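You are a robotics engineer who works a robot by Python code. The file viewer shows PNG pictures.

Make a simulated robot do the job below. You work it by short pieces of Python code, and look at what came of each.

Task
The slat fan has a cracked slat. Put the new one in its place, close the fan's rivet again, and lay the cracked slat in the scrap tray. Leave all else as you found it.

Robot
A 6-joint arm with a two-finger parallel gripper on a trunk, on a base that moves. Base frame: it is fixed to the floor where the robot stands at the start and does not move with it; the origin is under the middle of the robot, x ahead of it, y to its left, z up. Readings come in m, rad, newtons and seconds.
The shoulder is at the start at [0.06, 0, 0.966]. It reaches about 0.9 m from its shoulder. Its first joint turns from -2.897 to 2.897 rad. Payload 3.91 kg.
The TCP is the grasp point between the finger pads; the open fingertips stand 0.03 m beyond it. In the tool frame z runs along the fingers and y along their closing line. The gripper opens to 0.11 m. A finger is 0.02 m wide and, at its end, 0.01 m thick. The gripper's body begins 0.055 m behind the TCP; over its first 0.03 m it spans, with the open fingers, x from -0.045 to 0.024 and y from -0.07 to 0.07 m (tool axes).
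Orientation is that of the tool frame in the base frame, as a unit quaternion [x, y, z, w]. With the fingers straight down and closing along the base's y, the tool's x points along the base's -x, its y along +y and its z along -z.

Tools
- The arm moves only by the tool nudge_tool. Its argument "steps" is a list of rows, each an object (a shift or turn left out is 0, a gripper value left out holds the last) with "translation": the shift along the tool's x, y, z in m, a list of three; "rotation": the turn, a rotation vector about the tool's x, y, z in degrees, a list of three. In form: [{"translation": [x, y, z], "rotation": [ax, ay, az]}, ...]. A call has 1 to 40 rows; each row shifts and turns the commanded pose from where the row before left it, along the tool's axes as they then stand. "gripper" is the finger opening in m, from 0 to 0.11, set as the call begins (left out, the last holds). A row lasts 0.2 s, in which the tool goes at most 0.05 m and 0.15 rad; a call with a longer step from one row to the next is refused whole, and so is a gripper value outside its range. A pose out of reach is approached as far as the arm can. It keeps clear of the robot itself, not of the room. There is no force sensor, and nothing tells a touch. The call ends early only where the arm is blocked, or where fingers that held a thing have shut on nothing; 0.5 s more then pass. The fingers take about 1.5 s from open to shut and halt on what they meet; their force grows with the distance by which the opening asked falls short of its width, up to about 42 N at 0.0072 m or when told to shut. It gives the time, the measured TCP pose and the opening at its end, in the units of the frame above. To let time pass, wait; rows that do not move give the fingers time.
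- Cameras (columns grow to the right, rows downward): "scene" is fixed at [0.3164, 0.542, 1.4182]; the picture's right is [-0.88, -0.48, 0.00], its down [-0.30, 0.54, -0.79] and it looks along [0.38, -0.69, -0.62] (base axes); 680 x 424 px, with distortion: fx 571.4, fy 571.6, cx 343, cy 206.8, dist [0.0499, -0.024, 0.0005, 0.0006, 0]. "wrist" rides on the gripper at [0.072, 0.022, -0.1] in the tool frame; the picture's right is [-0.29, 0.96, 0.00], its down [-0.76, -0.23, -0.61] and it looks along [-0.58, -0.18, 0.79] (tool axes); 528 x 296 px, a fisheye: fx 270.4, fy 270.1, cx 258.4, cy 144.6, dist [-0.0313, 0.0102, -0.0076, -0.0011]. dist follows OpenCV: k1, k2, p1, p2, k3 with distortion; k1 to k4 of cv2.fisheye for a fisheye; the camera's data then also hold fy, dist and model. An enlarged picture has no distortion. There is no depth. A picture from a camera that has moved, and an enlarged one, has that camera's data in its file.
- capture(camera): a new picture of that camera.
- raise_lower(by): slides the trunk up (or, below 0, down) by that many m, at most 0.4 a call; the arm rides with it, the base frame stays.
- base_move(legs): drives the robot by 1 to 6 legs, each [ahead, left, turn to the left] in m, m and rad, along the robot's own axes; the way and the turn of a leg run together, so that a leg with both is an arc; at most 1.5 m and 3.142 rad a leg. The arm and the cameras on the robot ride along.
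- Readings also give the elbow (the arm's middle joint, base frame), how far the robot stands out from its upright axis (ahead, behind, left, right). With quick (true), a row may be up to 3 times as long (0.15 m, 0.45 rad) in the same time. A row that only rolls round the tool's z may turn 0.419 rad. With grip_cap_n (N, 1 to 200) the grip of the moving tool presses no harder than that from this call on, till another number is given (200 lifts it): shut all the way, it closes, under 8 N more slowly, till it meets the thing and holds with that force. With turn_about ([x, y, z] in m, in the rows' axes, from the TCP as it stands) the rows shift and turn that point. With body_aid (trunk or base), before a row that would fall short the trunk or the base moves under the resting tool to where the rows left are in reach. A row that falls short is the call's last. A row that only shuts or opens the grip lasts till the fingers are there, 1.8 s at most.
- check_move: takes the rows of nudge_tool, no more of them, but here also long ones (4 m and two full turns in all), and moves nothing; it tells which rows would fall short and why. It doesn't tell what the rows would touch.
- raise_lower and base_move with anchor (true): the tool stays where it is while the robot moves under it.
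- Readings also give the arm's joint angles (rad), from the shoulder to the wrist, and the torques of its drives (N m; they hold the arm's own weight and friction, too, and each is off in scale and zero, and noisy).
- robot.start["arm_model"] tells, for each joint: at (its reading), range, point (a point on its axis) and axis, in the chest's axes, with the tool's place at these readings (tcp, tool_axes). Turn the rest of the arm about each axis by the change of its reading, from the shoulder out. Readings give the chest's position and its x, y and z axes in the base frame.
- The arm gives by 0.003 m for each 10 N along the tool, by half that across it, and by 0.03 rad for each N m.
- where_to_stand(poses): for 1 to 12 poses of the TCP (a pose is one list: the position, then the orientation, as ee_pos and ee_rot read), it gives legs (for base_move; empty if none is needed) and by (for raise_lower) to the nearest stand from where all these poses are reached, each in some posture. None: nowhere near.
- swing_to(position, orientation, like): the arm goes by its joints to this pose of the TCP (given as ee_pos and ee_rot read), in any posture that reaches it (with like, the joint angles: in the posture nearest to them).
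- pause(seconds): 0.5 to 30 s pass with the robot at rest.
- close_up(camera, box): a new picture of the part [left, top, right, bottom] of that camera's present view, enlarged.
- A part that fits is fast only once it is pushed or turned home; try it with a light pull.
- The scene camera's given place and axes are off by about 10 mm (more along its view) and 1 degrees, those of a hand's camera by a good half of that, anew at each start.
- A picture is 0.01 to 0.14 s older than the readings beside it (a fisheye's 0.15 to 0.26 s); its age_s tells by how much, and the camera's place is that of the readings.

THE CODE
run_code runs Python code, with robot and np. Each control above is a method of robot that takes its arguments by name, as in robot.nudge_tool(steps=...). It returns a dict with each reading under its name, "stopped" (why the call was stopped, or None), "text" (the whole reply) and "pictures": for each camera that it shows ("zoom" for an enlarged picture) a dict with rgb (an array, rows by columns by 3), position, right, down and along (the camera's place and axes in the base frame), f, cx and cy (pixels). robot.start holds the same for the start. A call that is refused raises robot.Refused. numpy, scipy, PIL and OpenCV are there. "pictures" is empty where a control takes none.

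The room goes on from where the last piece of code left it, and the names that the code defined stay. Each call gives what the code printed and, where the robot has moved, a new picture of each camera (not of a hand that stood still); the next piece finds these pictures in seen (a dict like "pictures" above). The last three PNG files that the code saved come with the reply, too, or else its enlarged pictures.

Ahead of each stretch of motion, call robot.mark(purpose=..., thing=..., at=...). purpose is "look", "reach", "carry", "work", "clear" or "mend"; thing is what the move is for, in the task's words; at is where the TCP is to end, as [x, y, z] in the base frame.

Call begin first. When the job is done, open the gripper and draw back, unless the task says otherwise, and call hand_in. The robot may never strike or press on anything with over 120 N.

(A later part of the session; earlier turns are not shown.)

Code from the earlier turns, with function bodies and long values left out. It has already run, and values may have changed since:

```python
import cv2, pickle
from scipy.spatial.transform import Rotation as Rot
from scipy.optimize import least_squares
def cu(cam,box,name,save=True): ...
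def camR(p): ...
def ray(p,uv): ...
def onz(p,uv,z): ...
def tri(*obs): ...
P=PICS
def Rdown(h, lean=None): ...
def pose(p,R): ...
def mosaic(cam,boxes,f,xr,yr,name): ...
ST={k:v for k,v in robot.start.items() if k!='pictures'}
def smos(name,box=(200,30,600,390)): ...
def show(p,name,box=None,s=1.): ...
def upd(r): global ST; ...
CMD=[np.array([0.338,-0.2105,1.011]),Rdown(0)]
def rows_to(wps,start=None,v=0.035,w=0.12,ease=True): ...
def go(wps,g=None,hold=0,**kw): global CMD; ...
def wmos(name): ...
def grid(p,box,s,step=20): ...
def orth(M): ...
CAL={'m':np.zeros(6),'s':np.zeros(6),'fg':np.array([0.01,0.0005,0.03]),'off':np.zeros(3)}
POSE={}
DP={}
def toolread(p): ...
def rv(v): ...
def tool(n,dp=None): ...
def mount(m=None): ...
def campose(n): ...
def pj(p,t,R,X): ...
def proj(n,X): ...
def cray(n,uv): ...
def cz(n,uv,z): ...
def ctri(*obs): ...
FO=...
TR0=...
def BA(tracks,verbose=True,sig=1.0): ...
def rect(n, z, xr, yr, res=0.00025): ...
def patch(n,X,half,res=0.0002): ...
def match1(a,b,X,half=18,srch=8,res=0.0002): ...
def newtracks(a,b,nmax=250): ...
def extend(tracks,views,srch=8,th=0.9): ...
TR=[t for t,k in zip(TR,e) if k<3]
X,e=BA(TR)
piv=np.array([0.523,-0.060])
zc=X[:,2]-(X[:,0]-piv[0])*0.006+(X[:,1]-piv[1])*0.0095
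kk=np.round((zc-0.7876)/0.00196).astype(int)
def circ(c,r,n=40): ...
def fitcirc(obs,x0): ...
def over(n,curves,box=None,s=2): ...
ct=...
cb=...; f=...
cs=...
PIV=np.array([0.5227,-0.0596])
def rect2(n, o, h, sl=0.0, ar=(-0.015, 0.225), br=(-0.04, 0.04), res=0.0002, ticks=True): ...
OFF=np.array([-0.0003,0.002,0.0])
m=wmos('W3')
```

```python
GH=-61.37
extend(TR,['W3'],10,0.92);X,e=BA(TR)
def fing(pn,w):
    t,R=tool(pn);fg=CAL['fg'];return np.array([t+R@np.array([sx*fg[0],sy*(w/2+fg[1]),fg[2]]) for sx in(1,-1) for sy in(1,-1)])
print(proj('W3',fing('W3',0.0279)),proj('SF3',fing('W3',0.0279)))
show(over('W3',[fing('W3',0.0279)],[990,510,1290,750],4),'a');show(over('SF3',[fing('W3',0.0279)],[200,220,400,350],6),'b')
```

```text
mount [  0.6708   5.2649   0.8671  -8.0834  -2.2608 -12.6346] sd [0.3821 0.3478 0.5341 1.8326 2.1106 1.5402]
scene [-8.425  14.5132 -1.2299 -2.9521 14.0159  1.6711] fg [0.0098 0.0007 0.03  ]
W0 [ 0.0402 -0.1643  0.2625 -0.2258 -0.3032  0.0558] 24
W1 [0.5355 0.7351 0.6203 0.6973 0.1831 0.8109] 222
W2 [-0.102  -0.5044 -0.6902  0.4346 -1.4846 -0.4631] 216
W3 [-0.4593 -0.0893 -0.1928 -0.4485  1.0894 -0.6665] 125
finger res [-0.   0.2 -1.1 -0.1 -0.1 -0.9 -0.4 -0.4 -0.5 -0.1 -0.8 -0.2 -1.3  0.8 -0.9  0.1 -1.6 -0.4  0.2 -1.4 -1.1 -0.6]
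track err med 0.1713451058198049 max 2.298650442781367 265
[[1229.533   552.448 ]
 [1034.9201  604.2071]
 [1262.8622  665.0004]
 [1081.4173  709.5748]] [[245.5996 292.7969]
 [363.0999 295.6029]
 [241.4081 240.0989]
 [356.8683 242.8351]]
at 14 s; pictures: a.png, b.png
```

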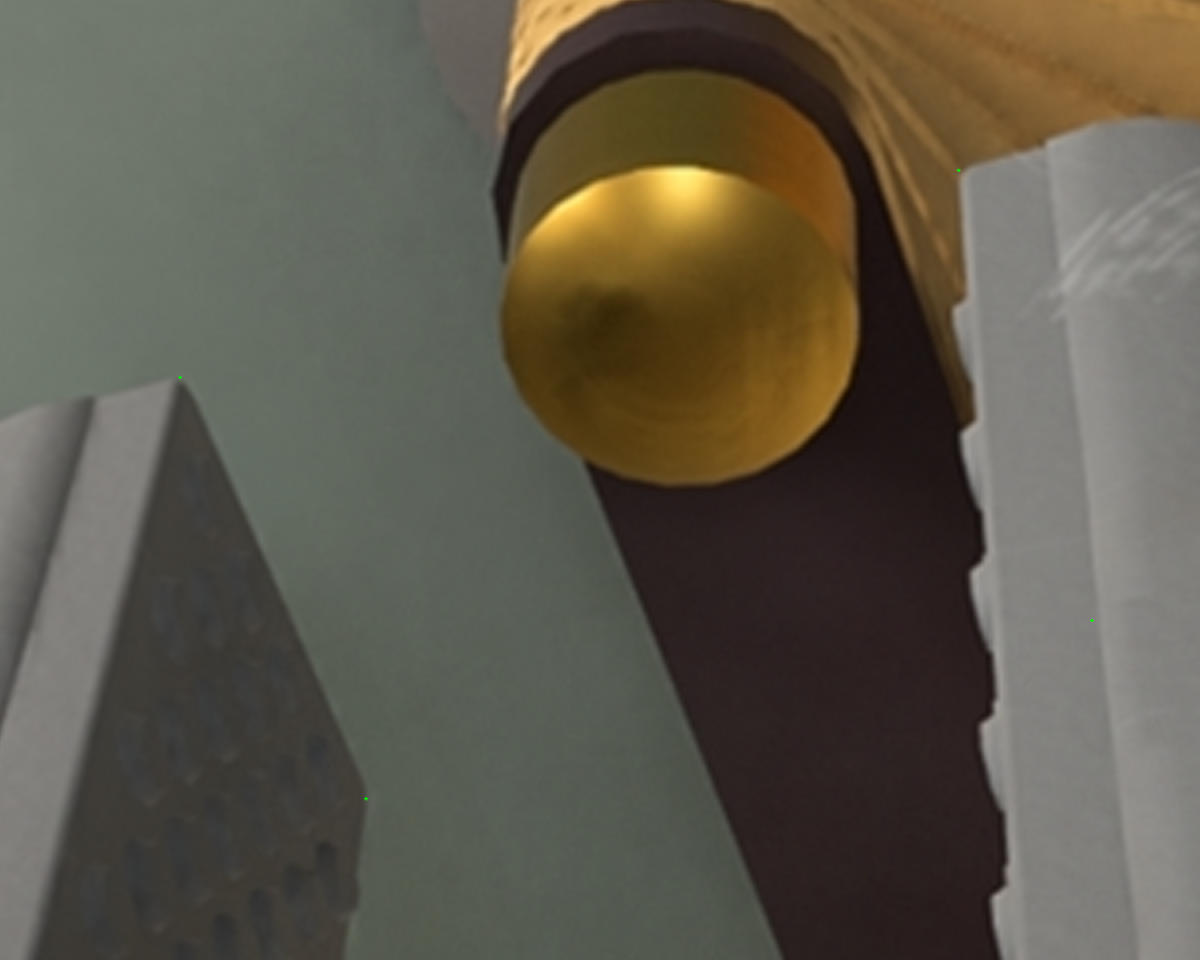

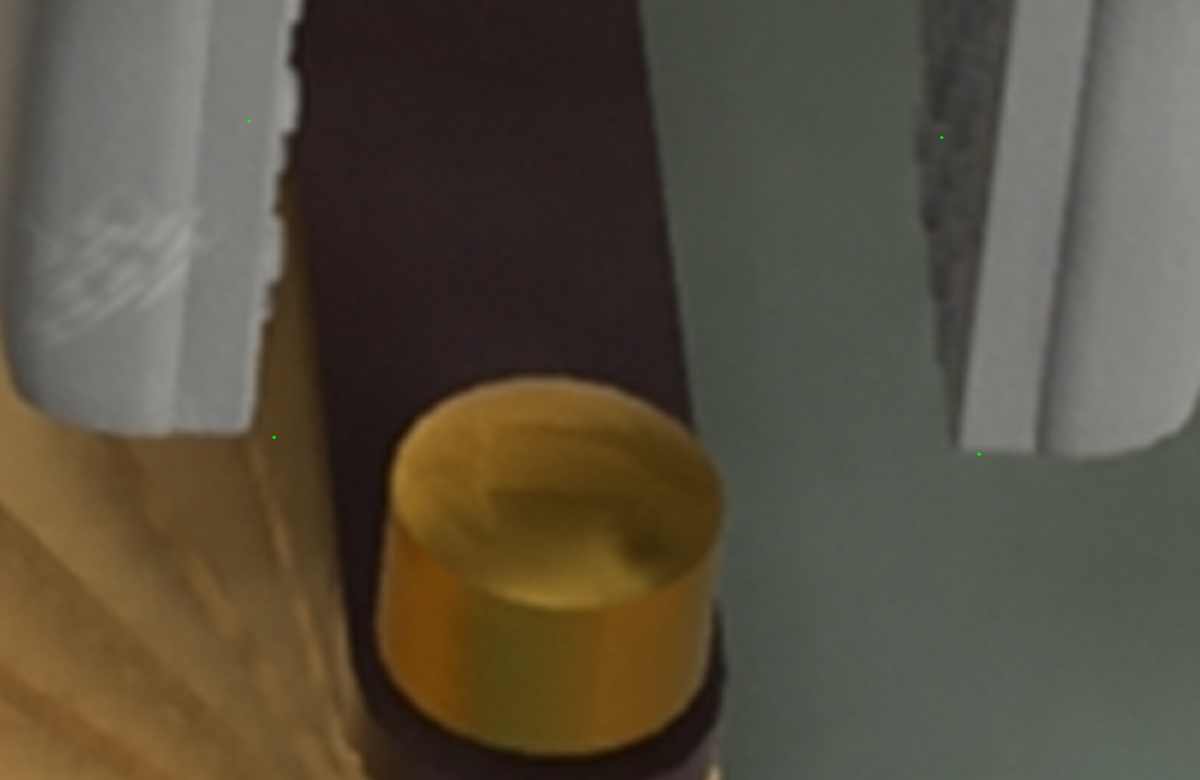

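```python
def shift(a,b,box):
    pa,pb=P[a],P[b];s=pa['f']/pb['f'];M=np.array([[s,0,pa['cx']-s*pb['cx']],[0,s,pa['cy']-s*pb['cy']]])
    B=cv2.warpAffine(pb['rgb'],M,pa['rgb'].shape[1::-1],flags=cv2.INTER_CUBIC)
    g=lambda im:cv2.cvtColor(im,cv2.COLOR_RGB2GRAY).astype(np.float32)[box[1]:box[3],box[0]:box[2]]
    Wm=np.eye(2,3,dtype=np.float32);cc,Wm=cv2.findTransformECC(g(pa['rgb']),g(B),Wm,cv2.MOTION_TRANSLATION)
    return Wm[:,2],round(cc,3)
print(shift('SF3','S0',[10,130,180,400]),shift('SF1','S0',[220,160,470,420]),shift('SF2','S0',[5,160,90,400]),shift('Scap','S0',[5,5,450,400]))
print(shift('W3','W2',[1330,980,1460,1090]),shift('W3','W1',[1720,920,1850,1020]))
FO+=[('W3','W3',.0279,1,-1,(1035.3,604)),('W3','W3',.0279,-1,-1,(1081.5,709)),('W3','W3',.0279,1,1,(1229.8,552.8)),('SF3','W3',.0279,1,1,(242,292.3)),('SF3','W3',.0279,1,-1,(360,295.2))]
X,e=BA(TR)
```

```text
(array([-0.0101, -0.1084], dtype=float32), 0.989) (array([-0.659, -0.773], dtype=float32), 0.94) (array([-0.0876, -0.1025], dtype=float32), 0.995) (array([-0.6213, -1.412 ], dtype=float32), 0.967)
(array([ 0.1084, -0.002 ], dtype=float32), 0.992) (array([ 0.5952, -0.4331], dtype=float32), 0.876)
mount [  0.5329   5.0872   0.9232  -8.6023  -1.6567 -13.0543] sd [0.3349 0.3022 0.406  1.7427 2.0969 1.4564]
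scene [-9.4188 14.5364  0.9909 -1.1439 14.3127  2.7384] fg [0.0097 0.0007 0.03  ]
W0 [ 0.0111 -0.3261  0.2595 -0.3546 -0.2988 -0.1137] 24
W1 [0.4375 0.6831 0.7386 0.6002 0.0497 0.658 ] 222
W2 [-0.0727 -0.4687 -0.7191  0.6097 -1.6006 -0.3346] 216
W3 [-0.3599  0.0889 -0.2826 -0.4914  1.3777 -0.558 ] 125
finger res [ 0.1  0.2 -1.2 -0.2  0.5 -0.9 -0.1 -0.4 -0.4 -0.2 -0.2 -0.2 -1.3  0.8 -1.1  0.  -1.6 -0.4 -0.  -1.4 -2.1 -0.6  0.1  0.1  0.2  0.4  0.1 -0.4  2.9
  0.2  2.1  0.1]
track err med 0.17830811497234078 max 2.3604651800256504 265
at 14 s; pictures: none, as the robot has not moved
```

```python
for n,p in P.items(): p.setdefault('K0',(p['f'],p['cx'],p['cy']))
def setK(kw,ks):
    for n,p in P.items():
        p.setdefault('K0',(p['f'],p['cx'],p['cy']));k=kw if p['cam']=='wrist' else ks;f,cx,cy=p['K0']
        p['f']=f*(1+k[0]);p['cx']=cx+f*k[1];p['cy']=cy+f*k[2]
TRg=[t for t,k in zip(TR,e) if k<0.8]
def score():
    X,e=BA(TRg,False,0.3);fg=CAL['fg'];o=[]
    for pic,pn,w,sx,sy,uv in FO:
        t,R=tool(pn);o.append(proj(pic,t+R@np.array([sx*fg[0],sy*(w/2+fg[1]),fg[2]]))[0]-uv)
    return round(np.sqrt(np.mean(e**2)),4),round(np.sqrt(np.mean(np.square(o))),3),np.round(np.array(o)[[6,7,9,10,14,15],0],1),[round(np.linalg.norm(DP[n][:3])*1000,2) for n in('W1','W2','W3')]
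print(score())
for i in range(6):
    for sgn in(1,-1):
        k=np.zeros(6);k[i]=sgn*0.005;setK(k[:3],k[3:]);print(k,score())
setK(np.zeros(3),np.zeros(3))
```

```text
(np.float64(0.1967), np.float64(1.21), array([-2.4, -2.2, -0.2, -2.2,  3. ,  2.2]), [np.float64(1.11), np.float64(0.94), np.float64(0.48)])
[0.005 0.    0.    0.    0.    0.   ] (np.float64(0.2293), np.float64(0.999), array([-1.7, -1.2, -0.5, -2. ,  2.9,  2.2]), [np.float64(1.11), np.float64(0.94), np.float64(0.31)])
[-0.005  0.     0.     0.     0.     0.   ] (np.float64(0.187), np.float64(1.506), array([-3. , -3.3,  0.2, -2.4,  3.2,  2.2]), [np.float64(1.09), np.float64(0.93), np.float64(0.68)])
[0.    0.005 0.    0.    0.    0.   ] (np.float64(0.2264), np.float64(1.535), array([-2.5, -3.5, -0.9, -3.5,  2.7,  1.6]), [np.float64(1.0), np.float64(0.74), np.float64(0.34)])
[ 0.    -0.005  0.     0.     0.     0.   ] (np.float64(0.1971), np.float64(1.108), array([-2.2, -1. ,  0.5, -0.9,  3.3,  2.8]), [np.float64(1.22), np.float64(1.17), np.float64(0.62)])
[0.    0.    0.005 0.    0.    0.   ] (np.float64(0.1894), np.float64(1.3), array([-2.6, -2.1, -0.2, -2. ,  3.1,  2.4]), [np.float64(1.24), np.float64(0.95), np.float64(0.68)])
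[ 0.     0.    -0.005  0.     0.     0.   ] (np.float64(0.2469), np.float64(1.187), array([-2. , -2.4, -0.1, -2.3,  3.1,  2.1]), [np.float64(0.98), np.float64(0.93), np.float64(0.46)])
[0.    0.    0.    0.005 0.    0.   ] (np.float64(0.1937), np.float64(1.279), array([-2.5, -2.5, -0.2, -2.4,  3.1,  2.2]), [np.float64(1.08), np.float64(0.92), np.float64(0.48)])
[ 0.     0.     0.    -0.005  0.     0.   ] (np.float64(0.1996), np.float64(1.145), array([-2.2, -2. , -0.2, -2. ,  3. ,  2.2]), [np.float64(1.14), np.float64(0.96), np.float64(0.48)])
[0.    0.    0.    0.    0.005 0.   ] (np.float64(0.2056), np.float64(1.324), array([-2.6, -2.8, -0.3, -2.5,  3. ,  2.1]), [np.float64(1.11), np.float64(0.93), np.float64(0.49)])
[ 0.     0.     0.     0.    -0.005  0.   ] (np.float64(0.189), np.float64(1.11), array([-2.1, -1.7, -0. , -1.9,  3.1,  2.3]), [np.float64(1.11), np.float64(0.95), np.float64(0.46)])
[0.    0.    0.    0.    0.    0.005] (np.float64(0.1947), np.float64(1.107), array([-2.1, -1.7, -0. , -1.9,  3. ,  2.3]), [np.float64(1.09), np.float64(0.93), np.float64(0.47)])
[ 0.     0.     0.     0.     0.    -0.005] (np.float64(0.2021), np.float64(1.326), array([-2.7, -2.7, -0.3, -2.5,  3.1,  2.1]), [np.float64(1.13), np.float64(0.96), np.float64(0.48)])
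at 14 s; pictures: none, as the robot has not moved
```

```python
def settle(s=0.5):
    r=robot.pause(seconds=s);upd(r);ST['cmd']=(CMD[0].copy(),CMD[1])
settle()
m=wmos('W3b');a=cu('scene',[360,205,472,275],'SF3b',False)
print(shift('W3','W3b',[1450,300,1900,700]),shift('W3','W3b',[100,200,500,700]),shift('W3','W3b',[1240,570,1310,800]),shift('SF3','SF3b',[350,60,460,310]),shift('SF3','SF3b',[205,80,245,280]),shift('SF3','SF3b',[110,5,560,60]))
```

```text
t 14.5 pos [0.5232, -0.0602, 0.8569] rot [0.519, 0.855, -0.001, 0.0] grip 0.0279 stopped None
 q [-0.735, 0.885, 0.0, 1.08, -0.002, 1.178, 1.826] tau [0.09, -22.3, -0.26, -5.28, -0.05, 0.0, 0.02] chest [0.0462, -0.4356, 0.9659]
(array([-6.3198, -1.8006], dtype=float32), 0.993) (array([-4.273 ,  2.5237], dtype=float32), 0.998) (array([-0.0539, -0.0188], dtype=float32), 0.992) (array([ 0.9386, -1.0252], dtype=float32), 0.998) (array([ 0.9629, -0.8381], dtype=float32), 0.996) (array([ 1.3511, -1.1007], dtype=float32), 0.989)
at 15 s; pictures: scene, wrist, 127_zoom.png, 128_zoom.png, 129_zoom.png
```

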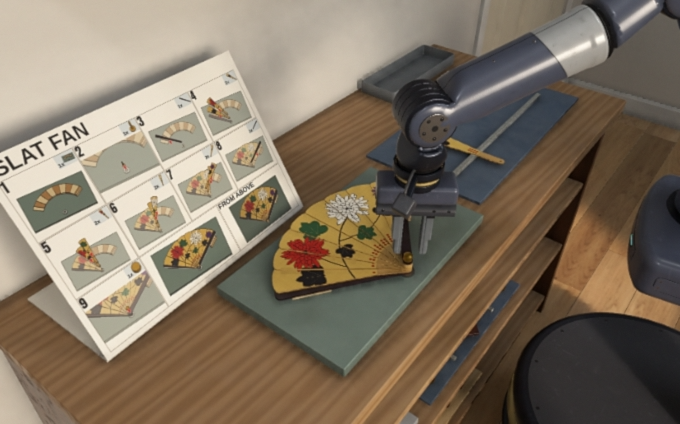

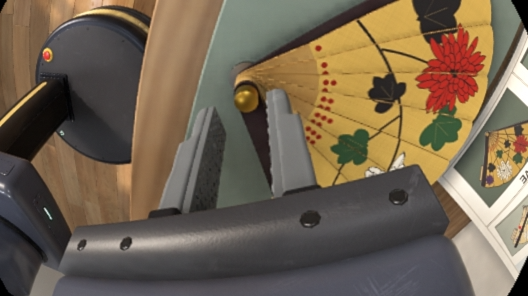

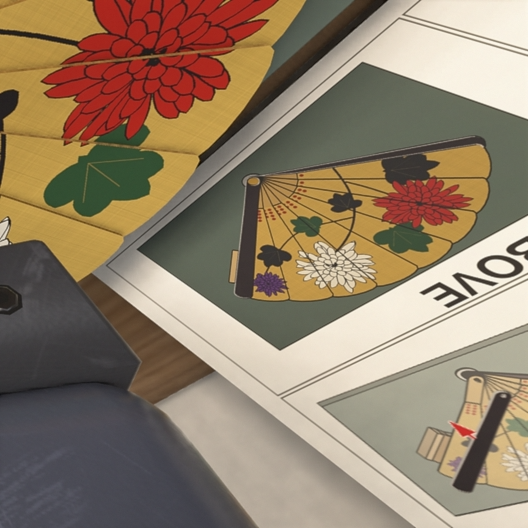

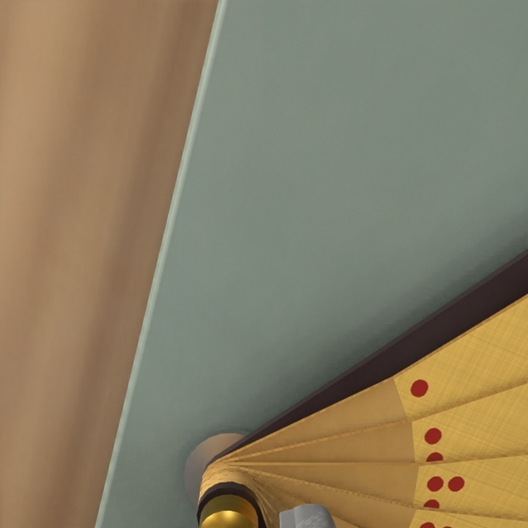

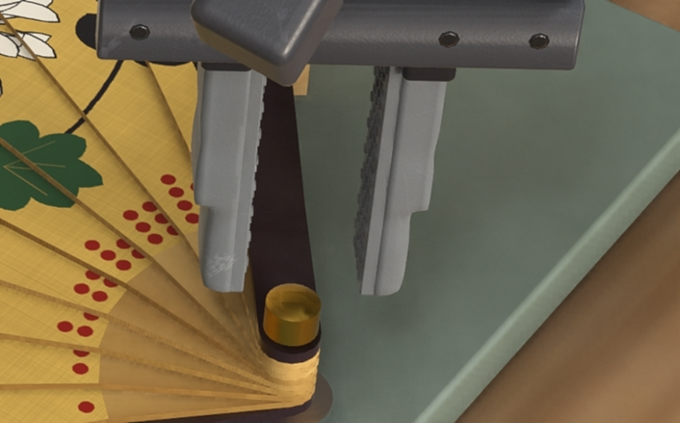

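```python
SIG={'W1':(0.0015,0.005),'W2':(0.0015,0.005),'W3':(0.0015,0.005),'T1':(0.0007,0.002),'T2':(0.0007,0.002)}
POSE['T1']=POSE['W1'];POSE['T2']=POSE['W2']
FO=[(a,{'SF1':'T1','SF2':'T2'}.get(a,b),c,d,e_,f) for a,b,c,d,e_,f in FO if a!='SF3']+[('SF3b','W3b',.0279,1,1,(243,291.5)),('SF3b','W3b',.0279,1,-1,(360.9,294.2))]
def BA(tracks,verbose=True,sig=0.5):
    names=sorted({n for t in tracks for n in t if P[n]['cam']=='wrist'}|{f[1] for f in FO})
    X0=np.array([ctri(*t.items())[0] for t in tracks])
    views=sorted({n for t in tracks for n in t})
    ob={n:(np.array([i for i,t in enumerate(tracks) if n in t]),np.array([t[n] for t in tracks if n in t],float)) for n in views}
    def setp(x):
        CAL['m']=x[:6].copy();CAL['s']=x[6:12].copy();CAL['fg']=x[12:15].copy()
        for i,n in enumerate(names):DP[n]=x[15+6*i:21+6*i].copy()
    def pts():
        A=np.zeros((len(tracks),3,3));b=np.zeros((len(tracks),3))
        for n,(ix,uv) in ob.items():
            p=P[n];t,R=campose(n);d=np.c_[(uv[:,0]-p['cx'])/p['f'],(uv[:,1]-p['cy'])/p['f'],np.ones(len(uv))]@R.T;d/=np.linalg.norm(d,axis=1)[:,None]
            w=(p['f']/np.linalg.norm(X0[ix]-t,axis=1)/4000)**2
            M=(np.eye(3)-d[:,:,None]*d[:,None,:])*w[:,None,None];A[ix]+=M;b[ix]+=M@t
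        return np.linalg.solve(A,b[...,None])[...,0]
    def rob(e): return e*np.sqrt(2/(np.sqrt(1+e*e)+1))
    def fres():
        o=[];fg=CAL['fg']
        for pic,pn,w,sx,sy,uv in FO:
            t,R=tool(pn);o.append(proj(pic,t+R@np.array([sx*fg[0],sy*(w/2+fg[1]),fg[2]]))[0]-uv)
        return np.array(o)
    def res(x):
        setp(x);X=pts();o=[rob((proj(n,X[ix])-uv).ravel()/sig) for n,(ix,uv) in ob.items()]
        o+=[fres().ravel()/0.7,x[:3]/0.005,x[3:6]/0.01,x[6:9]/0.015,x[9:12]/0.02,(x[12:15]-[0.01,0.0005,0.03])/[0.0005,0.0007,0.0001]]
        for n in names:a,b=SIG.get(n,(0.0005,0.001));o+=[DP[n][:3]/a,DP[n][3:]/b]
        return np.concatenate(o)
    x0=np.concatenate([CAL['m'],CAL['s'],CAL['fg']]+[DP.get(n,np.zeros(6)) for n in names])
    s=least_squares(res,x0,x_scale=1e-3,max_nfev=25);setp(s.x);X=pts()
    err=np.zeros(len(tracks))
    for n,(ix,uv) in ob.items(): err[ix]=np.maximum(err[ix],np.linalg.norm(proj(n,X[ix])-uv,axis=1))
    if verbose:
        sd=np.sqrt(np.diag(np.linalg.inv(s.jac.T@s.jac)))
        print('mount',CAL['m']*1000,'sd',sd[:6]*1000);print('scene',CAL['s']*1000,'fg',CAL['fg'])
        for n in names:print(n,np.round(DP[n]*1000,2),len(ob[n][0]) if n in ob else 0)
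        print('finger res',np.round(fres().ravel(),1));print('track err med',np.median(err),'max',err.max(),len(err))
    return X,err
ALIAS={'W2cap':'W2'}
def tool(n,dp=None):
    n=ALIAS.get(n,n)
    if n not in POSE: POSE[n]=toolread(P[n])
    t,R=POSE[n];d=DP.get(n,np.zeros(6)) if dp is None else dp
    return t+d[:3],rv(d[3:])@R
TR=TRg;extend(TR,['W3b'],10,0.92);X,e=BA(TR)
def planes():
    zc=X[:,2]-(X[:,0]-piv[0])*0.006+(X[:,1]-piv[1])*0.0095
    for k in range(8):
        s=np.array([t.get('_',None) is None and SL.get(id(t))==k for t in TR])&(e<0.5)
        if s.sum()<4:continue
        A=np.c_[X[s,:2]-PIV,np.ones(s.sum())];c=np.linalg.lstsq(A,X[s,2],rcond=None)[0]
        print(k+1,s.sum(),c,round(np.std(A@c-X[s,2])*1000,3))
zc=X[:,2]-(X[:,0]-piv[0])*0.006+(X[:,1]-piv[1])*0.0095
z0=0.7876+np.angle(np.mean(np.exp(2j*np.pi*(zc-0.7876)/0.00196)))/2/np.pi*0.00196;print(z0)
SL={id(t):int(round((z-z0)/0.00196)) for t,z in zip(TR,zc) if abs((z-z0)/0.00196-round((z-z0)/0.00196))<0.2}
planes()
def capfit():
    ct,f=fitcirc({'W2cap':[(208,238),(311,238),(260,182),(260,294)],'Scap':[(286.5,183),(399,183),(343,145),(343,221)],'W3':[(1115.3,591),(1205,591),(1160,551.3),(1160,631.8)]},[0.523,-0.06,0.813,0.007]);print(ct,f)
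    cb,f=fitcirc({'W2cap':[(257,170),(226,180),(290,183)],'Scap':[(283,228),(395,232),(340,269.5)],'W3':[(1161,527.3)]},[0.523,-0.06,0.806,0.007]);print(cb,f)
    return ct,cb
ct,cb=capfit()
def offs(n):
    t,R=tool(n);c=P[n]['st']['cmd'];print(n,'true',t,'true-cmd mm',(t-c[0])*1000,'mrad',(Rot.from_matrix(R)*c[1].inv()).as_rotvec()*1000,'tip',t+R@[0,0,0.03]);return t+R@[0,0,0.03]-c[0]-c[1].apply([0,0,0.03])
print(offs('W3b'))
```

```text
mount [  0.9577   5.4003   0.751   -7.307   -3.3964 -12.4412] sd [0.328  0.2915 0.3043 1.7396 2.2059 1.1776]
scene [-9.0781 14.2699 -3.6985 -5.111  13.2884  2.2169] fg [0.0098 0.0008 0.03  ]
T1 [ 0.28 -0.24  0.09  0.67 -0.32  0.53] 0
T2 [-0.65  0.13 -0.37 -0.18  0.47  0.3 ] 0
W0 [0.09 0.18 0.06 0.07 0.   0.36] 22
W1 [ 0.84  1.16  0.42 -0.6   1.53  1.55] 215
W2 [-0.3  -0.53 -0.94 -0.29 -1.79  0.3 ] 210
W3 [-0.69 -0.22 -0.14 -2.03  1.65 -0.32] 123
W3b [ 0.13 -0.18  0.16  0.13 -0.22 -0.6 ] 100
finger res [ 0.6  0.2 -0.5 -0.3 -0.3 -0.5  0.  -0.3 -0.1 -0.2 -0.7  0.1 -0.3  0.2  0.6  0.2 -0.2 -0.3  0.  -0.3 -0.1  0.1 -0.3  0.4  0.   0.6  0.1 -0.2 -0.9
 -0.5 -0.8 -0.2]
track err med 0.11413086610826098 max 1.0149347099908357 258
0.7885729605283581
1 11 [ 0.0044 -0.0063  0.7884] 0.029
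2 14 [ 0.0038 -0.0012  0.7903] 0.012
3 54 [ 0.0065 -0.0037  0.7921] 0.036
4 21 [ 0.0079 -0.0041  0.7941] 0.021
5 25 [ 0.0075 -0.0115  0.796 ] 0.04
6 69 [ 0.0107 -0.0097  0.7979] 0.026
7 26 [ 0.0062 -0.0159  0.7999] 0.073
8 15 [ 0.0036 -0.0166  0.8019] 0.099
[ 0.523  -0.0596  0.8151  0.0071] [-0.19  0.    0.06 -0.11 -0.03  0.18 -0.06  0.06 -0.05 -0.   -0.05  0.18]
[ 0.5227 -0.0598  0.8068  0.0072] [-0.04 -0.05  0.15 -0.09  0.03  0.03 -0.03]
W3b true [ 0.5231 -0.0608  0.8566] true-cmd mm [0.0969 0.7888 0.6487] mrad [-3.7036 -0.3818 -0.2726] tip [ 0.5231 -0.0609  0.8266]
[0.0001 0.0007 0.0006]
at 15 s; pictures: none, as the robot has not moved
```

```python
PIV=np.array([0.5229,-0.0597])
def rel(d,v=0.01,R=None): return (CMD[0]+np.array(d),R or CMD[1],v)
robot.mark(purpose='reach',thing="the fan's rivet cap",at=[0.5229,-0.0597,0.8375])
r=go([rel([-0.0002,0.0012,-0.0191],0.007)],hold=1)
r=go([],g=0.0,hold=2)
CAPCMD=(CMD[0].copy(),CMD[1])
def wz(name,box=(200,50,288,138),save=True):
    p=cu('wrist',list(box),name,save);p['st']=dict(ST);return p
a=cu('scene',[380,235,444,275],'SG0')
robot.mark(purpose='work',thing="pull the rivet cap off its post",at=[0.5229,-0.0597,0.86])
r=go([rel([0,0,0.006],0.0015)],hold=1)
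a=cu('scene',[380,235,444,275],'SG1');wz('WG1')
```

```text
t 15.5 pos [0.5217, -0.0601, 0.8368] rot [0.519, 0.855, -0.002, 0.001] grip 0.0279 stopped None
 q [-0.737, 0.913, 0.0, 1.094, -0.002, 1.138, 1.829] tau [-0.1, -22.24, -0.14, -4.88, -0.03, -0.09, 0.03] chest [0.0462, -0.4356, 0.966]
 err mm [-1.1  0.3 -0.1] deg [-0.2553  0.0209 -0.017 ]
t 16.5 pos [0.5229, -0.0601, 0.8362] rot [0.519, 0.855, -0.002, 0.001] grip 0.0129 stopped None
 q [-0.738, 0.915, 0.0, 1.091, -0.003, 1.138, 1.831] tau [-0.91, -22.75, -0.11, -4.85, 0.37, 0.11, 0.04] chest [0.0463, -0.4357, 0.9659]
 err mm [ 0.1  0.3 -0.7] deg [-0.2553  0.0209 -0.017 ]
t 17.6 pos [0.5229, -0.0606, 0.842] rot [0.519, 0.855, -0.002, 0.001] grip 0.0129 stopped None
 q [-0.737, 0.908, 0.0, 1.086, -0.002, 1.154, 1.827] tau [0.08, -22.29, -0.03, -5.26, -0.08, 0.08, 0.02] chest [0.0461, -0.4356, 0.966]
 err mm [ 0.1 -0.2 -0.9] deg [-0.2553  0.0209 -0.017 ]
at 18 s; pictures: scene, wrist, SG0.png, SG1.png, WG1.png
```

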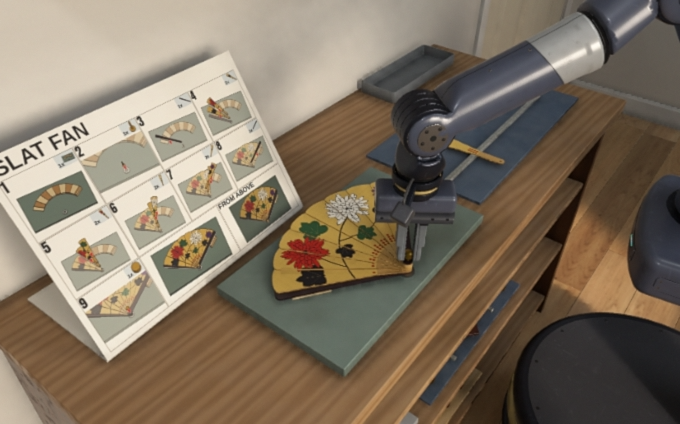

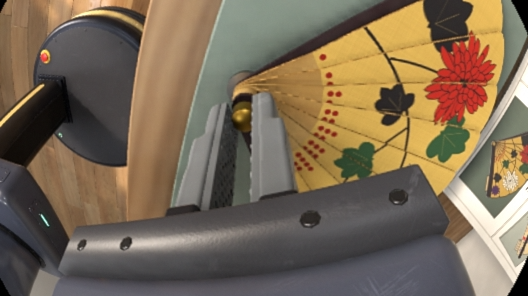

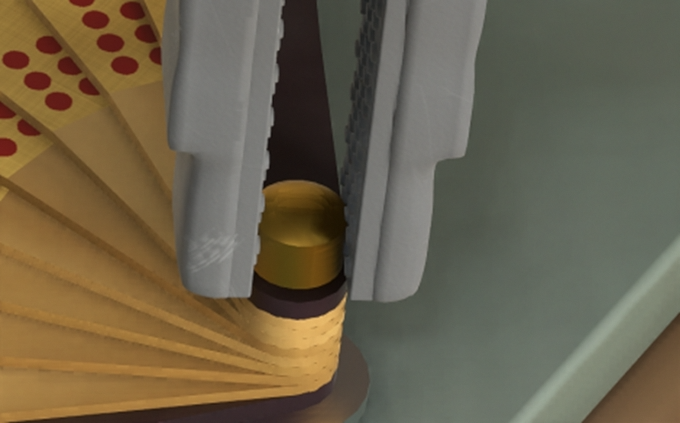

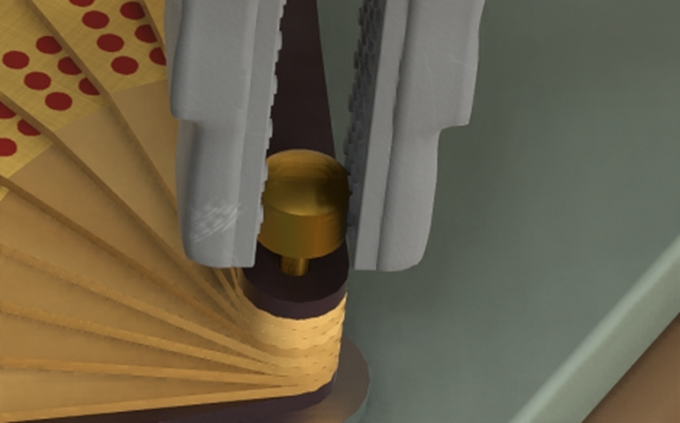

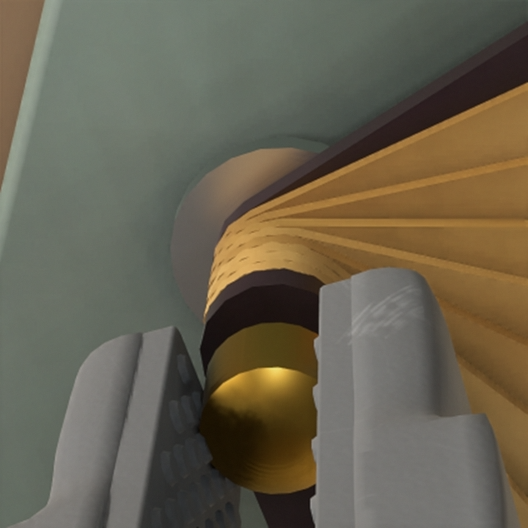

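```python
print(ctri(*TR0[0].items()),ctri(*TR0[4].items()))
robot.mark(purpose='carry',thing="the rivet cap, to a free spot on the board",at=[0.508,-0.15,0.810])
park=CAPCMD[0]+np.array([0.508-PIV[0],-0.15-PIV[1],0.7795-0.8068])
r=go([rel([0,0,0.006],0.003),rel([0,0,0.018],0.012),(np.array([park[0]+0.003,park[1]+0.03,0.855]),CMD[1],0.03),(park+[0,0,0.022],CMD[1],0.025),(park+[0,0,0.004],CMD[1],0.009)],hold=3)
m=wmos('W4');show(m,'a',s=0.5)
a=cu('scene',[385,243,433,273],'Spost');b=cu('scene',[415,215,479,255],'Spark')
```

```text
(array([ 0.4647, -0.2569,  0.7791]), [2.38, 1.14, 1.78]) (array([ 0.6993, -0.2893,  0.7828]), [0.18, 0.18])
t 20.3 pos [0.5074, -0.1499, 0.8147] rot [0.519, 0.855, -0.002, 0.0] grip 0.0129 stopped None
 q [-0.623, 0.798, 0.0, 1.401, -0.003, 0.946, 1.716] tau [-0.06, -19.87, -0.19, -4.5, -0.02, 0.05, 0.02] chest [0.0461, -0.4358, 0.9659]
 err mm [-0.5  0.8  1.1] deg [-0.1959  0.1189 -0.017 ]
at 20 s; pictures: scene, wrist, a.png, Spost.png, Spark.png
```

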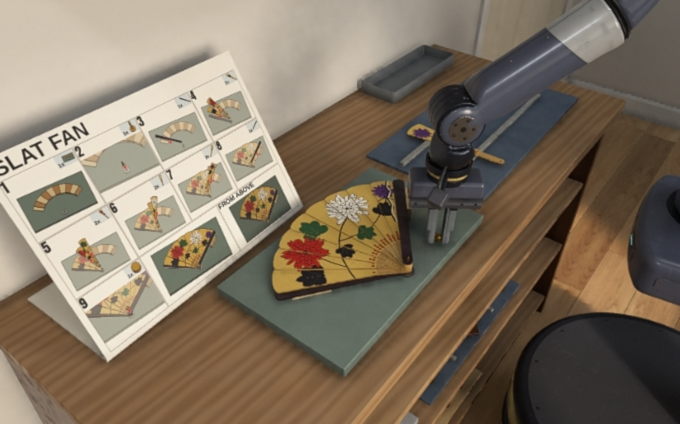

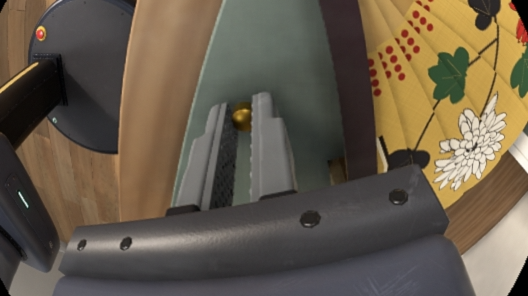

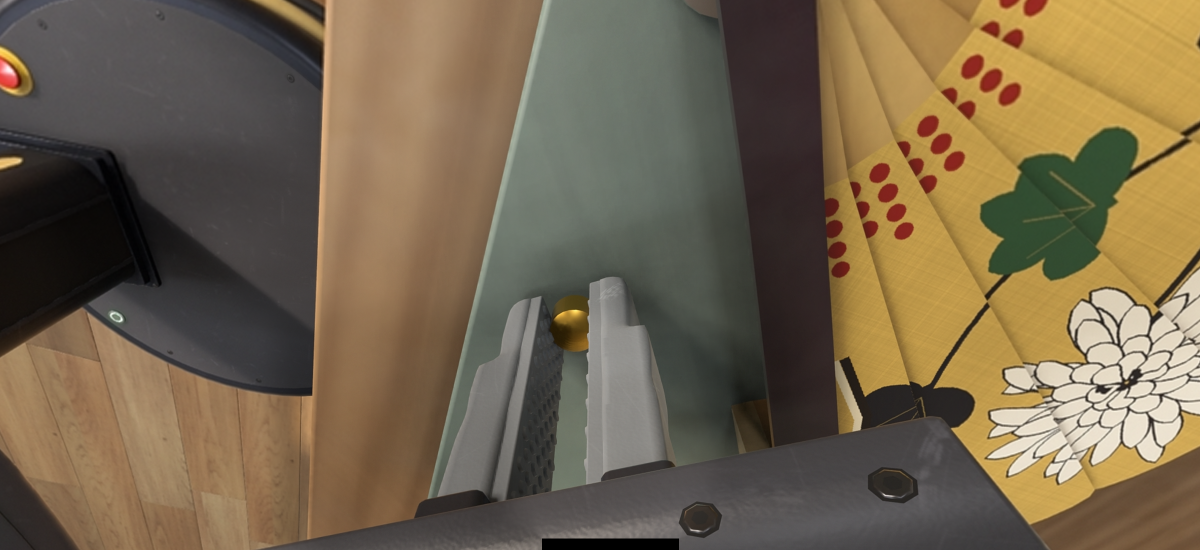

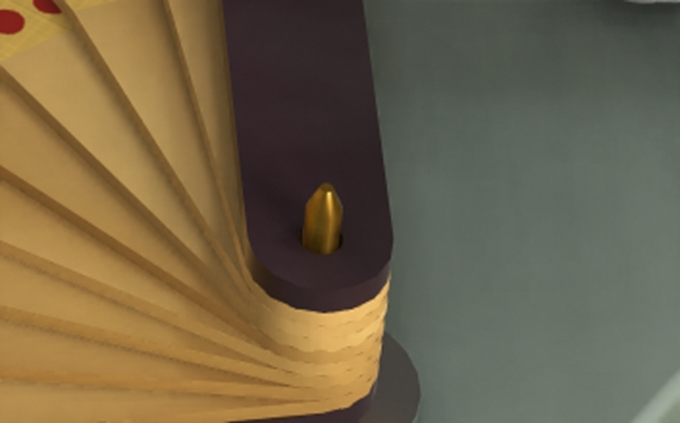

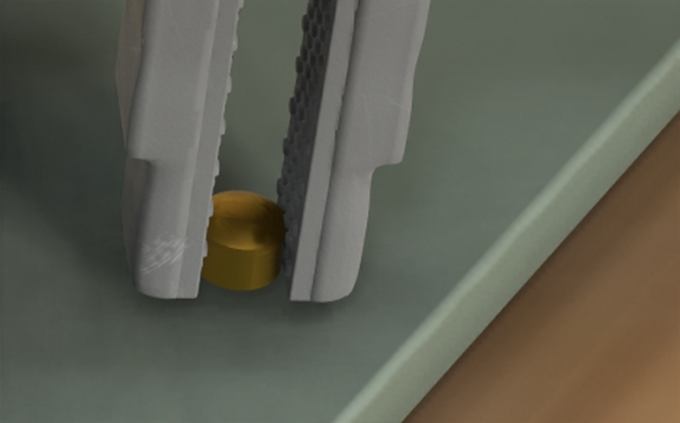

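```python
extend(TR,['W4'],12,0.92)
FO+=[('Spark','W4',.0129,1,1,(198,298)),('Spark','W4',.0129,1,-1,(290.5,300.5))]
X,e=BA(TR);planes();ct,cb=capfit();print(offs('W4'),offs('W3b'))
def sweep(a,b,c,half,zs,res=0.0004,hp=8):
    o=[]
    for z in zs:
        f=lambda n:(lambda I:cv2.GaussianBlur(I,(0,0),1.5)-cv2.GaussianBlur(I,(0,0),hp))(np.log(patch(n,np.array([c[0],c[1],z]),half+2*hp,res)+5))[2*hp:-2*hp,2*hp:-2*hp]
        o.append(np.corrcoef(f(a).ravel(),f(b).ravel())[0,1])
    i=int(np.argmax(o));return round(float(zs[i]),4),round(float(o[i]),2)
zs=np.arange(0.774,0.786,0.0002)
for a in('W1','W2','W0'):print(a,sweep(a,'S0',(0.512,-0.16),35,zs),sweep(a,'S0',(0.52,-0.225),40,zs))
print(sweep('W1','W2',(0.512,-0.16),35,zs),sweep('W3b','S0',(0.54,0.03),30,zs),sweep('W4','S0',(0.508,-0.11),15,zs))
```

```text
mount [  0.9048   5.4071   0.6869  -7.4602  -2.9365 -12.3697] sd [0.2841 0.255  0.2585 1.54   1.8676 1.1104]
scene [-8.307  13.3314 -3.7626 -4.562  14.241   2.1787] fg [0.0098 0.0008 0.03  ]
T1 [ 0.38 -0.21 -0.04  0.97 -0.46  0.77] 0
T2 [-0.61  0.13 -0.43 -0.21  0.51  0.4 ] 0
W0 [0.1  0.24 0.08 0.13 0.04 0.42] 22
W1 [ 1.03  1.26  0.49 -0.67  3.17  1.15] 215
W2 [-0.24 -0.46 -1.02 -0.55 -0.49 -0.05] 210
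W3 [-0.74 -0.18 -0.21 -2.31  2.68 -0.66] 123
W3b [ 0.08 -0.16  0.07 -0.03  0.77 -0.89] 100
W4 [-0.05 -0.12  0.17  0.17 -1.22  0.22] 104
finger res [ 0.6  0.2 -0.6 -0.3 -0.5 -0.5 -0.  -0.3 -0.2 -0.2 -0.9  0.  -0.5  0.3  0.7  0.2 -0.2 -0.4 -0.1 -0.3 -0.   0.2 -0.3  0.4 -0.   0.6 -0.1 -0.2 -0.8
 -0.2 -0.6  0.2 -0.6 -0.2 -0.5 -0.5]
track err med 0.1306200828928791 max 3.5157220329625445 258
1 11 [ 0.0028 -0.0053  0.7885] 0.028
2 14 [ 0.0023 -0.0005  0.7904] 0.012
3 54 [ 0.0051 -0.0029  0.7923] 0.036
4 21 [ 0.0066 -0.0034  0.7942] 0.02
5 26 [ 0.0071 -0.0072  0.7962] 0.042
6 69 [ 0.0102 -0.007   0.798 ] 0.021
7 24 [ 0.0067 -0.0127  0.8   ] 0.041
8 14 [ 0.0029 -0.0141  0.8021] 0.093
[ 0.5229 -0.0595  0.8152  0.0071] [-0.19  0.01  0.06 -0.1  -0.03  0.18 -0.07  0.05 -0.05 -0.   -0.04  0.17]
[ 0.5226 -0.0596  0.8069  0.0072] [-0.04 -0.05  0.15 -0.09  0.03  0.03 -0.02]
W4 true [ 0.5073 -0.1498  0.8149] true-cmd mm [-0.5922  0.9059  1.2519] mrad [-5.3546  2.0321 -0.5416] tip [ 0.5072 -0.15    0.7849]
W3b true [ 0.523  -0.0608  0.8566] true-cmd mm [0.0484 0.8099 0.5643] mrad [-3.862   0.6049 -0.5556] tip [ 0.523  -0.0609  0.8266]
[-0.0007  0.0007  0.0013] [0.     0.0007 0.0006]
W1 (0.7798, 0.46) (0.7812, 0.38)
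W2 (0.78, 0.44) (0.7816, 0.46)
W0 (0.7806, 0.69) (0.7806, 0.68)
(0.7798, 0.58) (0.7802, 0.09) (0.7816, 0.71)
at 20 s; pictures: none, as the robot has not moved
```

```python
r=go([rel([0,0,-0.004],0.002)],hold=1)
PARKCMD=(CMD[0].copy(),CMD[1])
robot.mark(purpose='clear',thing="the rivet cap",at=[0.507,-0.15,0.84])
r=go([],g=0.027,hold=1)
b=cu('scene',[415,215,479,255],'Spark2')
zz=0.781
h=cz('SF1',(578.5,278.5),zz);tp=cz('SF1',(38,82),zz);hh=np.degrees(np.arctan2(*(tp-h)[1::-1]));print(h,tp,hh)
show(np.vstack([rect2('S0',h,hh),rect2('S0',[*PIV,0.8021],-54.5,0.013)]),'a')
```

```text
t 21.0 pos [0.5078, -0.1495, 0.8107] rot [0.519, 0.855, -0.002, 0.0] grip 0.0129 stopped None
 q [-0.623, 0.805, 0.0, 1.403, -0.003, 0.939, 1.716] tau [-0.29, -19.1, -0.16, -4.14, -0.01, -0.1, 0.01] chest [0.0461, -0.4358, 0.9659]
 err mm [-0.1  1.2  1.1] deg [-0.1959  0.1189 -0.017 ]
t 21.6 pos [0.508, -0.1499, 0.8106] rot [0.519, 0.855, -0.002, 0.0] grip 0.0266 stopped None
 q [-0.623, 0.805, 0.0, 1.401, -0.003, 0.941, 1.716] tau [-0.05, -19.44, -0.13, -4.31, -0.04, 0.03, -0.01] chest [0.0461, -0.4358, 0.9659]
 err mm [0.1 0.8 1. ] deg [-0.1959  0.1189 -0.017 ]
[ 0.4859 -0.4389  0.781 ] [ 0.6921 -0.4655  0.781 ] -7.369242342350159
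at 22 s; pictures: scene, wrist, Spark2.png, a.png
```

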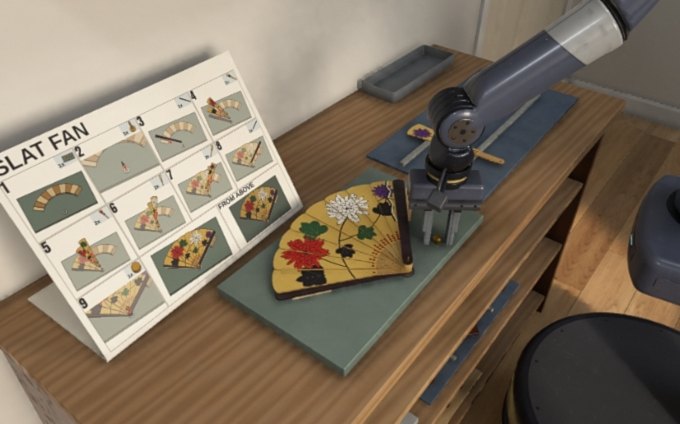

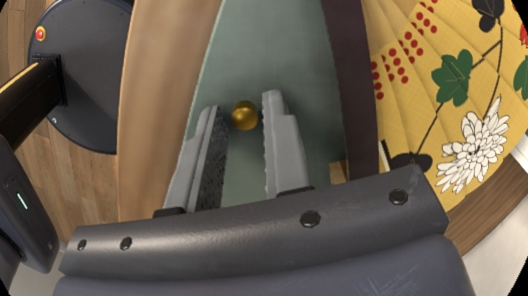

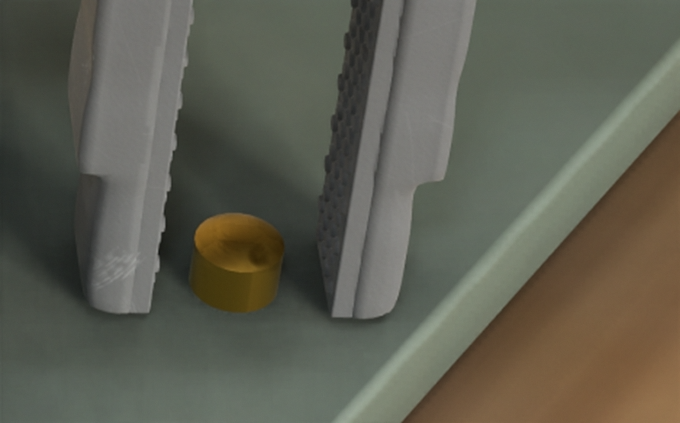

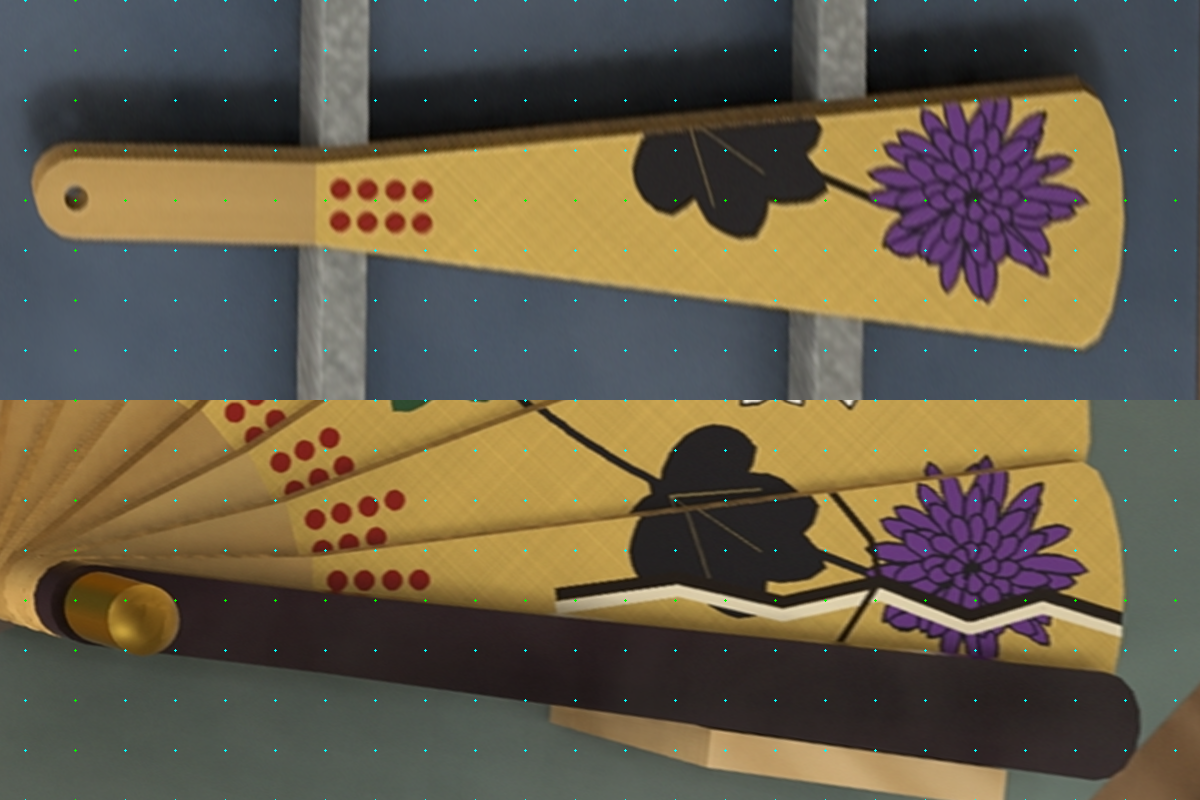

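```python
def U(h):return np.array([np.cos(np.radians(h)),np.sin(np.radians(h)),0])
def V(h):return U(h+90)
def Rs(h,sl=0.):return Rot.from_rotvec(-V(h)*sl)*Rdown(h)
RERR=np.array([-0.004,0.001,-0.0005]);TOFF=np.array([-0.0002,0.0007,0.0007])
def tipwp(tip,R,v=0.03,toff=None,rerr=None):
    # waypoint that puts the true fingertip centre at tip, with true orientation R
    Rc=Rot.from_rotvec(-(RERR if rerr is None else rerr))*R
    return (np.array(tip)-(TOFF if toff is None else toff)-Rc.apply([0,0,0.03]),Rc,v)
def Z(z):return np.array([0,0,z])
PIV=np.array([0.5227,-0.0596]);PV=np.array([*PIV,0])
gp=PV+U(GH)*0.04
robot.mark(purpose='reach',thing="the fan's top guard",at=list(gp+Z(0.833)))
r=go([rel([0,0,0.018],0.012),rel([0.008,0.01,0.038],0.025),tipwp(gp+Z(0.820),Rs(GH,0.013),0.025),tipwp(gp+Z(0.8065),Rs(GH,0.013),0.007)],hold=3)
m=wmos('W5');show(m,'a',s=0.5)
a=cu('scene',[375,220,455,270],'SF5')
XT={id(t):x for t,x in zip(TR,X)}
def locate(n,srch=10,ref=None,skip8=False,th=0.93):
    # pose of the hand from the fan's painted features
    DP[n]=np.zeros(6)
    for it in range(2):
        Xs=[];us=[]
        for t in TR:
            x=XT[id(t)]
            if id(t) not in SL or not 0<=SL[id(t)]<=(6 if skip8 else 7):continue
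            for a in ('W3b','W4','W2','W1'):
                if a in t:break
            xa=cz(a,t[a],x[2]);m,c=match1(a,n,xa,srch=srch if it==0 else 3)
            if c>th:Xs.append(x);us.append(m)
        Xs=np.array(Xs);us=np.array(us)
        def f(d):
            DP[n]=d;return np.r_[(proj(n,Xs)-us).ravel()/0.5,d[:3]/0.001,d[3:]/0.002]
        s=least_squares(f,DP[n],x_scale=1e-3,loss='cauchy');DP[n]=s.x
    print('locate',n,len(Xs),'med px',np.median(np.linalg.norm(proj(n,Xs)-us,axis=1)).round(2),'dp',np.round(s.x*1000,2))
    return offs(n)
print(locate('W5'),'want',gp)
```

```text
t 23.9 pos [0.5415, -0.094, 0.8369] rot [0.509, 0.861, 0.001, 0.004] grip 0.0266 stopped None
 q [-0.67, 0.892, 0.0, 1.138, -0.007, 1.108, 1.742] tau [-0.11, -22.17, -0.1, -5.0, -0.05, -0.03, 0.06] chest [0.0462, -0.4357, 0.9659]
 err mm [-0.3491  1.1871  1.1016] deg [ 0.2886 -0.0376  0.1627]
locate W5 126 med px 0.16 dp [ 0.9  -0.21 -0.3  -0.53  2.15  1.92]
W5 true [ 0.542  -0.0943  0.8369] true-cmd mm [0.1268 0.8904 1.0668] mrad [ 2.9881 -0.1341  2.2238] tip [ 0.5422 -0.0944  0.8069]
[0.0001 0.001  0.0011] want [ 0.5419 -0.0947  0.    ]
at 24 s; pictures: scene, wrist, a.png, SF5.png
```

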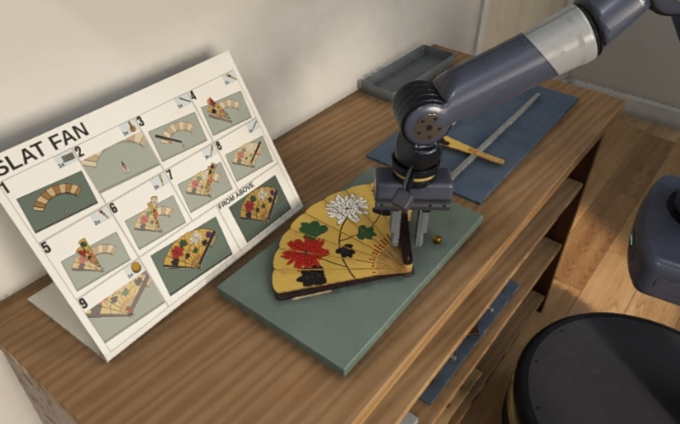

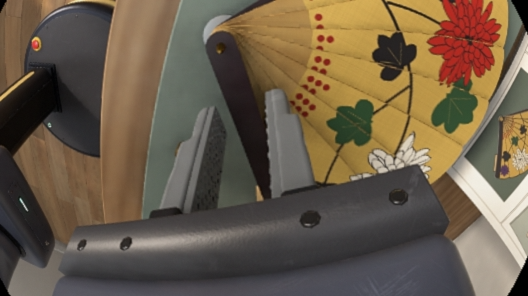

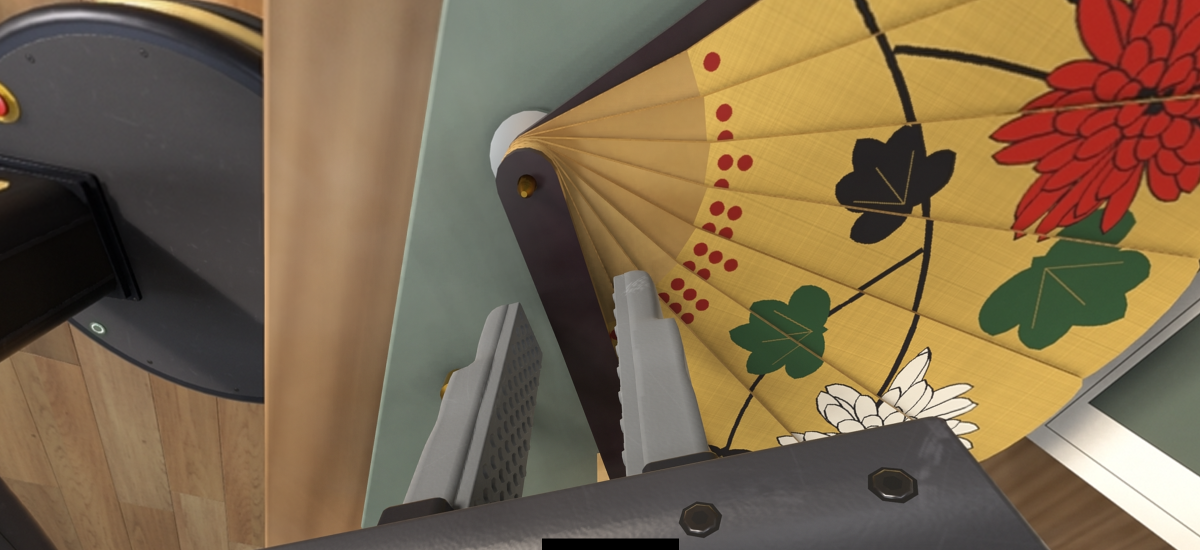

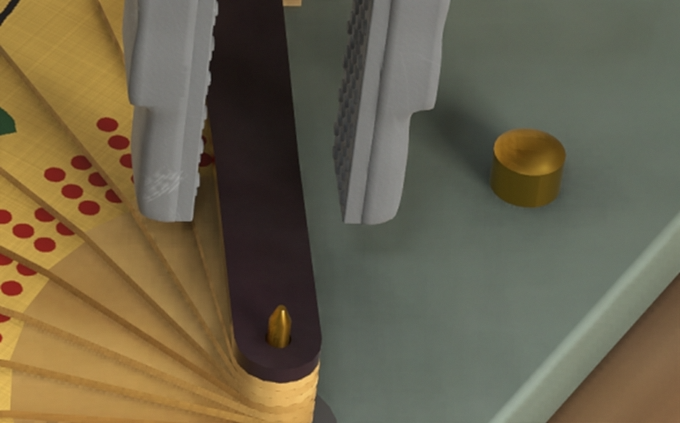

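```python
print(proj('SF5',fing('W5',0.0266)))
wz('W5z',(196,22,246,72));ALIAS['W5z']='W5'
r=go([rel([-0.0003,-0.0003,-0.0037],0.002)],hold=3)
m=wmos('W6');print(locate('W6'));print(fing('W6',0.0266))
a=cu('scene',[375,220,455,270],'SF6');print(proj('SF6',fing('W6',0.0266)))
```

```text
[[188.2973 218.2505]
 [338.626  220.4945]
 [180.8395 148.4234]
 [328.6805 150.6534]]
t 25.0 pos [0.5412, -0.0938, 0.8326] rot [0.509, 0.861, 0.001, 0.004] grip 0.0266 stopped None
 q [-0.67, 0.897, 0.0, 1.14, -0.007, 1.1, 1.74] tau [0.02, -21.82, -0.17, -4.98, -0.04, -0.01, 0.01] chest [0.0462, -0.4357, 0.9659]
 err mm [-0.3491  1.6871  0.5016] deg [ 0.2886 -0.0376  0.1627]
locate W6 118 med px 0.16 dp [ 0.39 -0.14  0.37  0.94 -0.49  0.43]
W6 true [ 0.5413 -0.0944  0.8331] true-cmd mm [-0.2935  1.1119  1.0118] mrad [ 3.2239 -0.4009  2.3319] tip [ 0.5415 -0.0945  0.8031]
[-0.0003  0.0012  0.001 ]
[[ 0.5491 -0.0792  0.8031]
 [ 0.5245 -0.0927  0.803 ]
 [ 0.5585 -0.0963  0.8032]
 [ 0.5339 -0.1098  0.8031]]
[[190.4637 234.1937]
 [340.4361 236.4548]
 [182.9757 164.2684]
 [330.472  166.5159]]
at 25 s; pictures: scene, wrist, W5z.png, SF6.png
```

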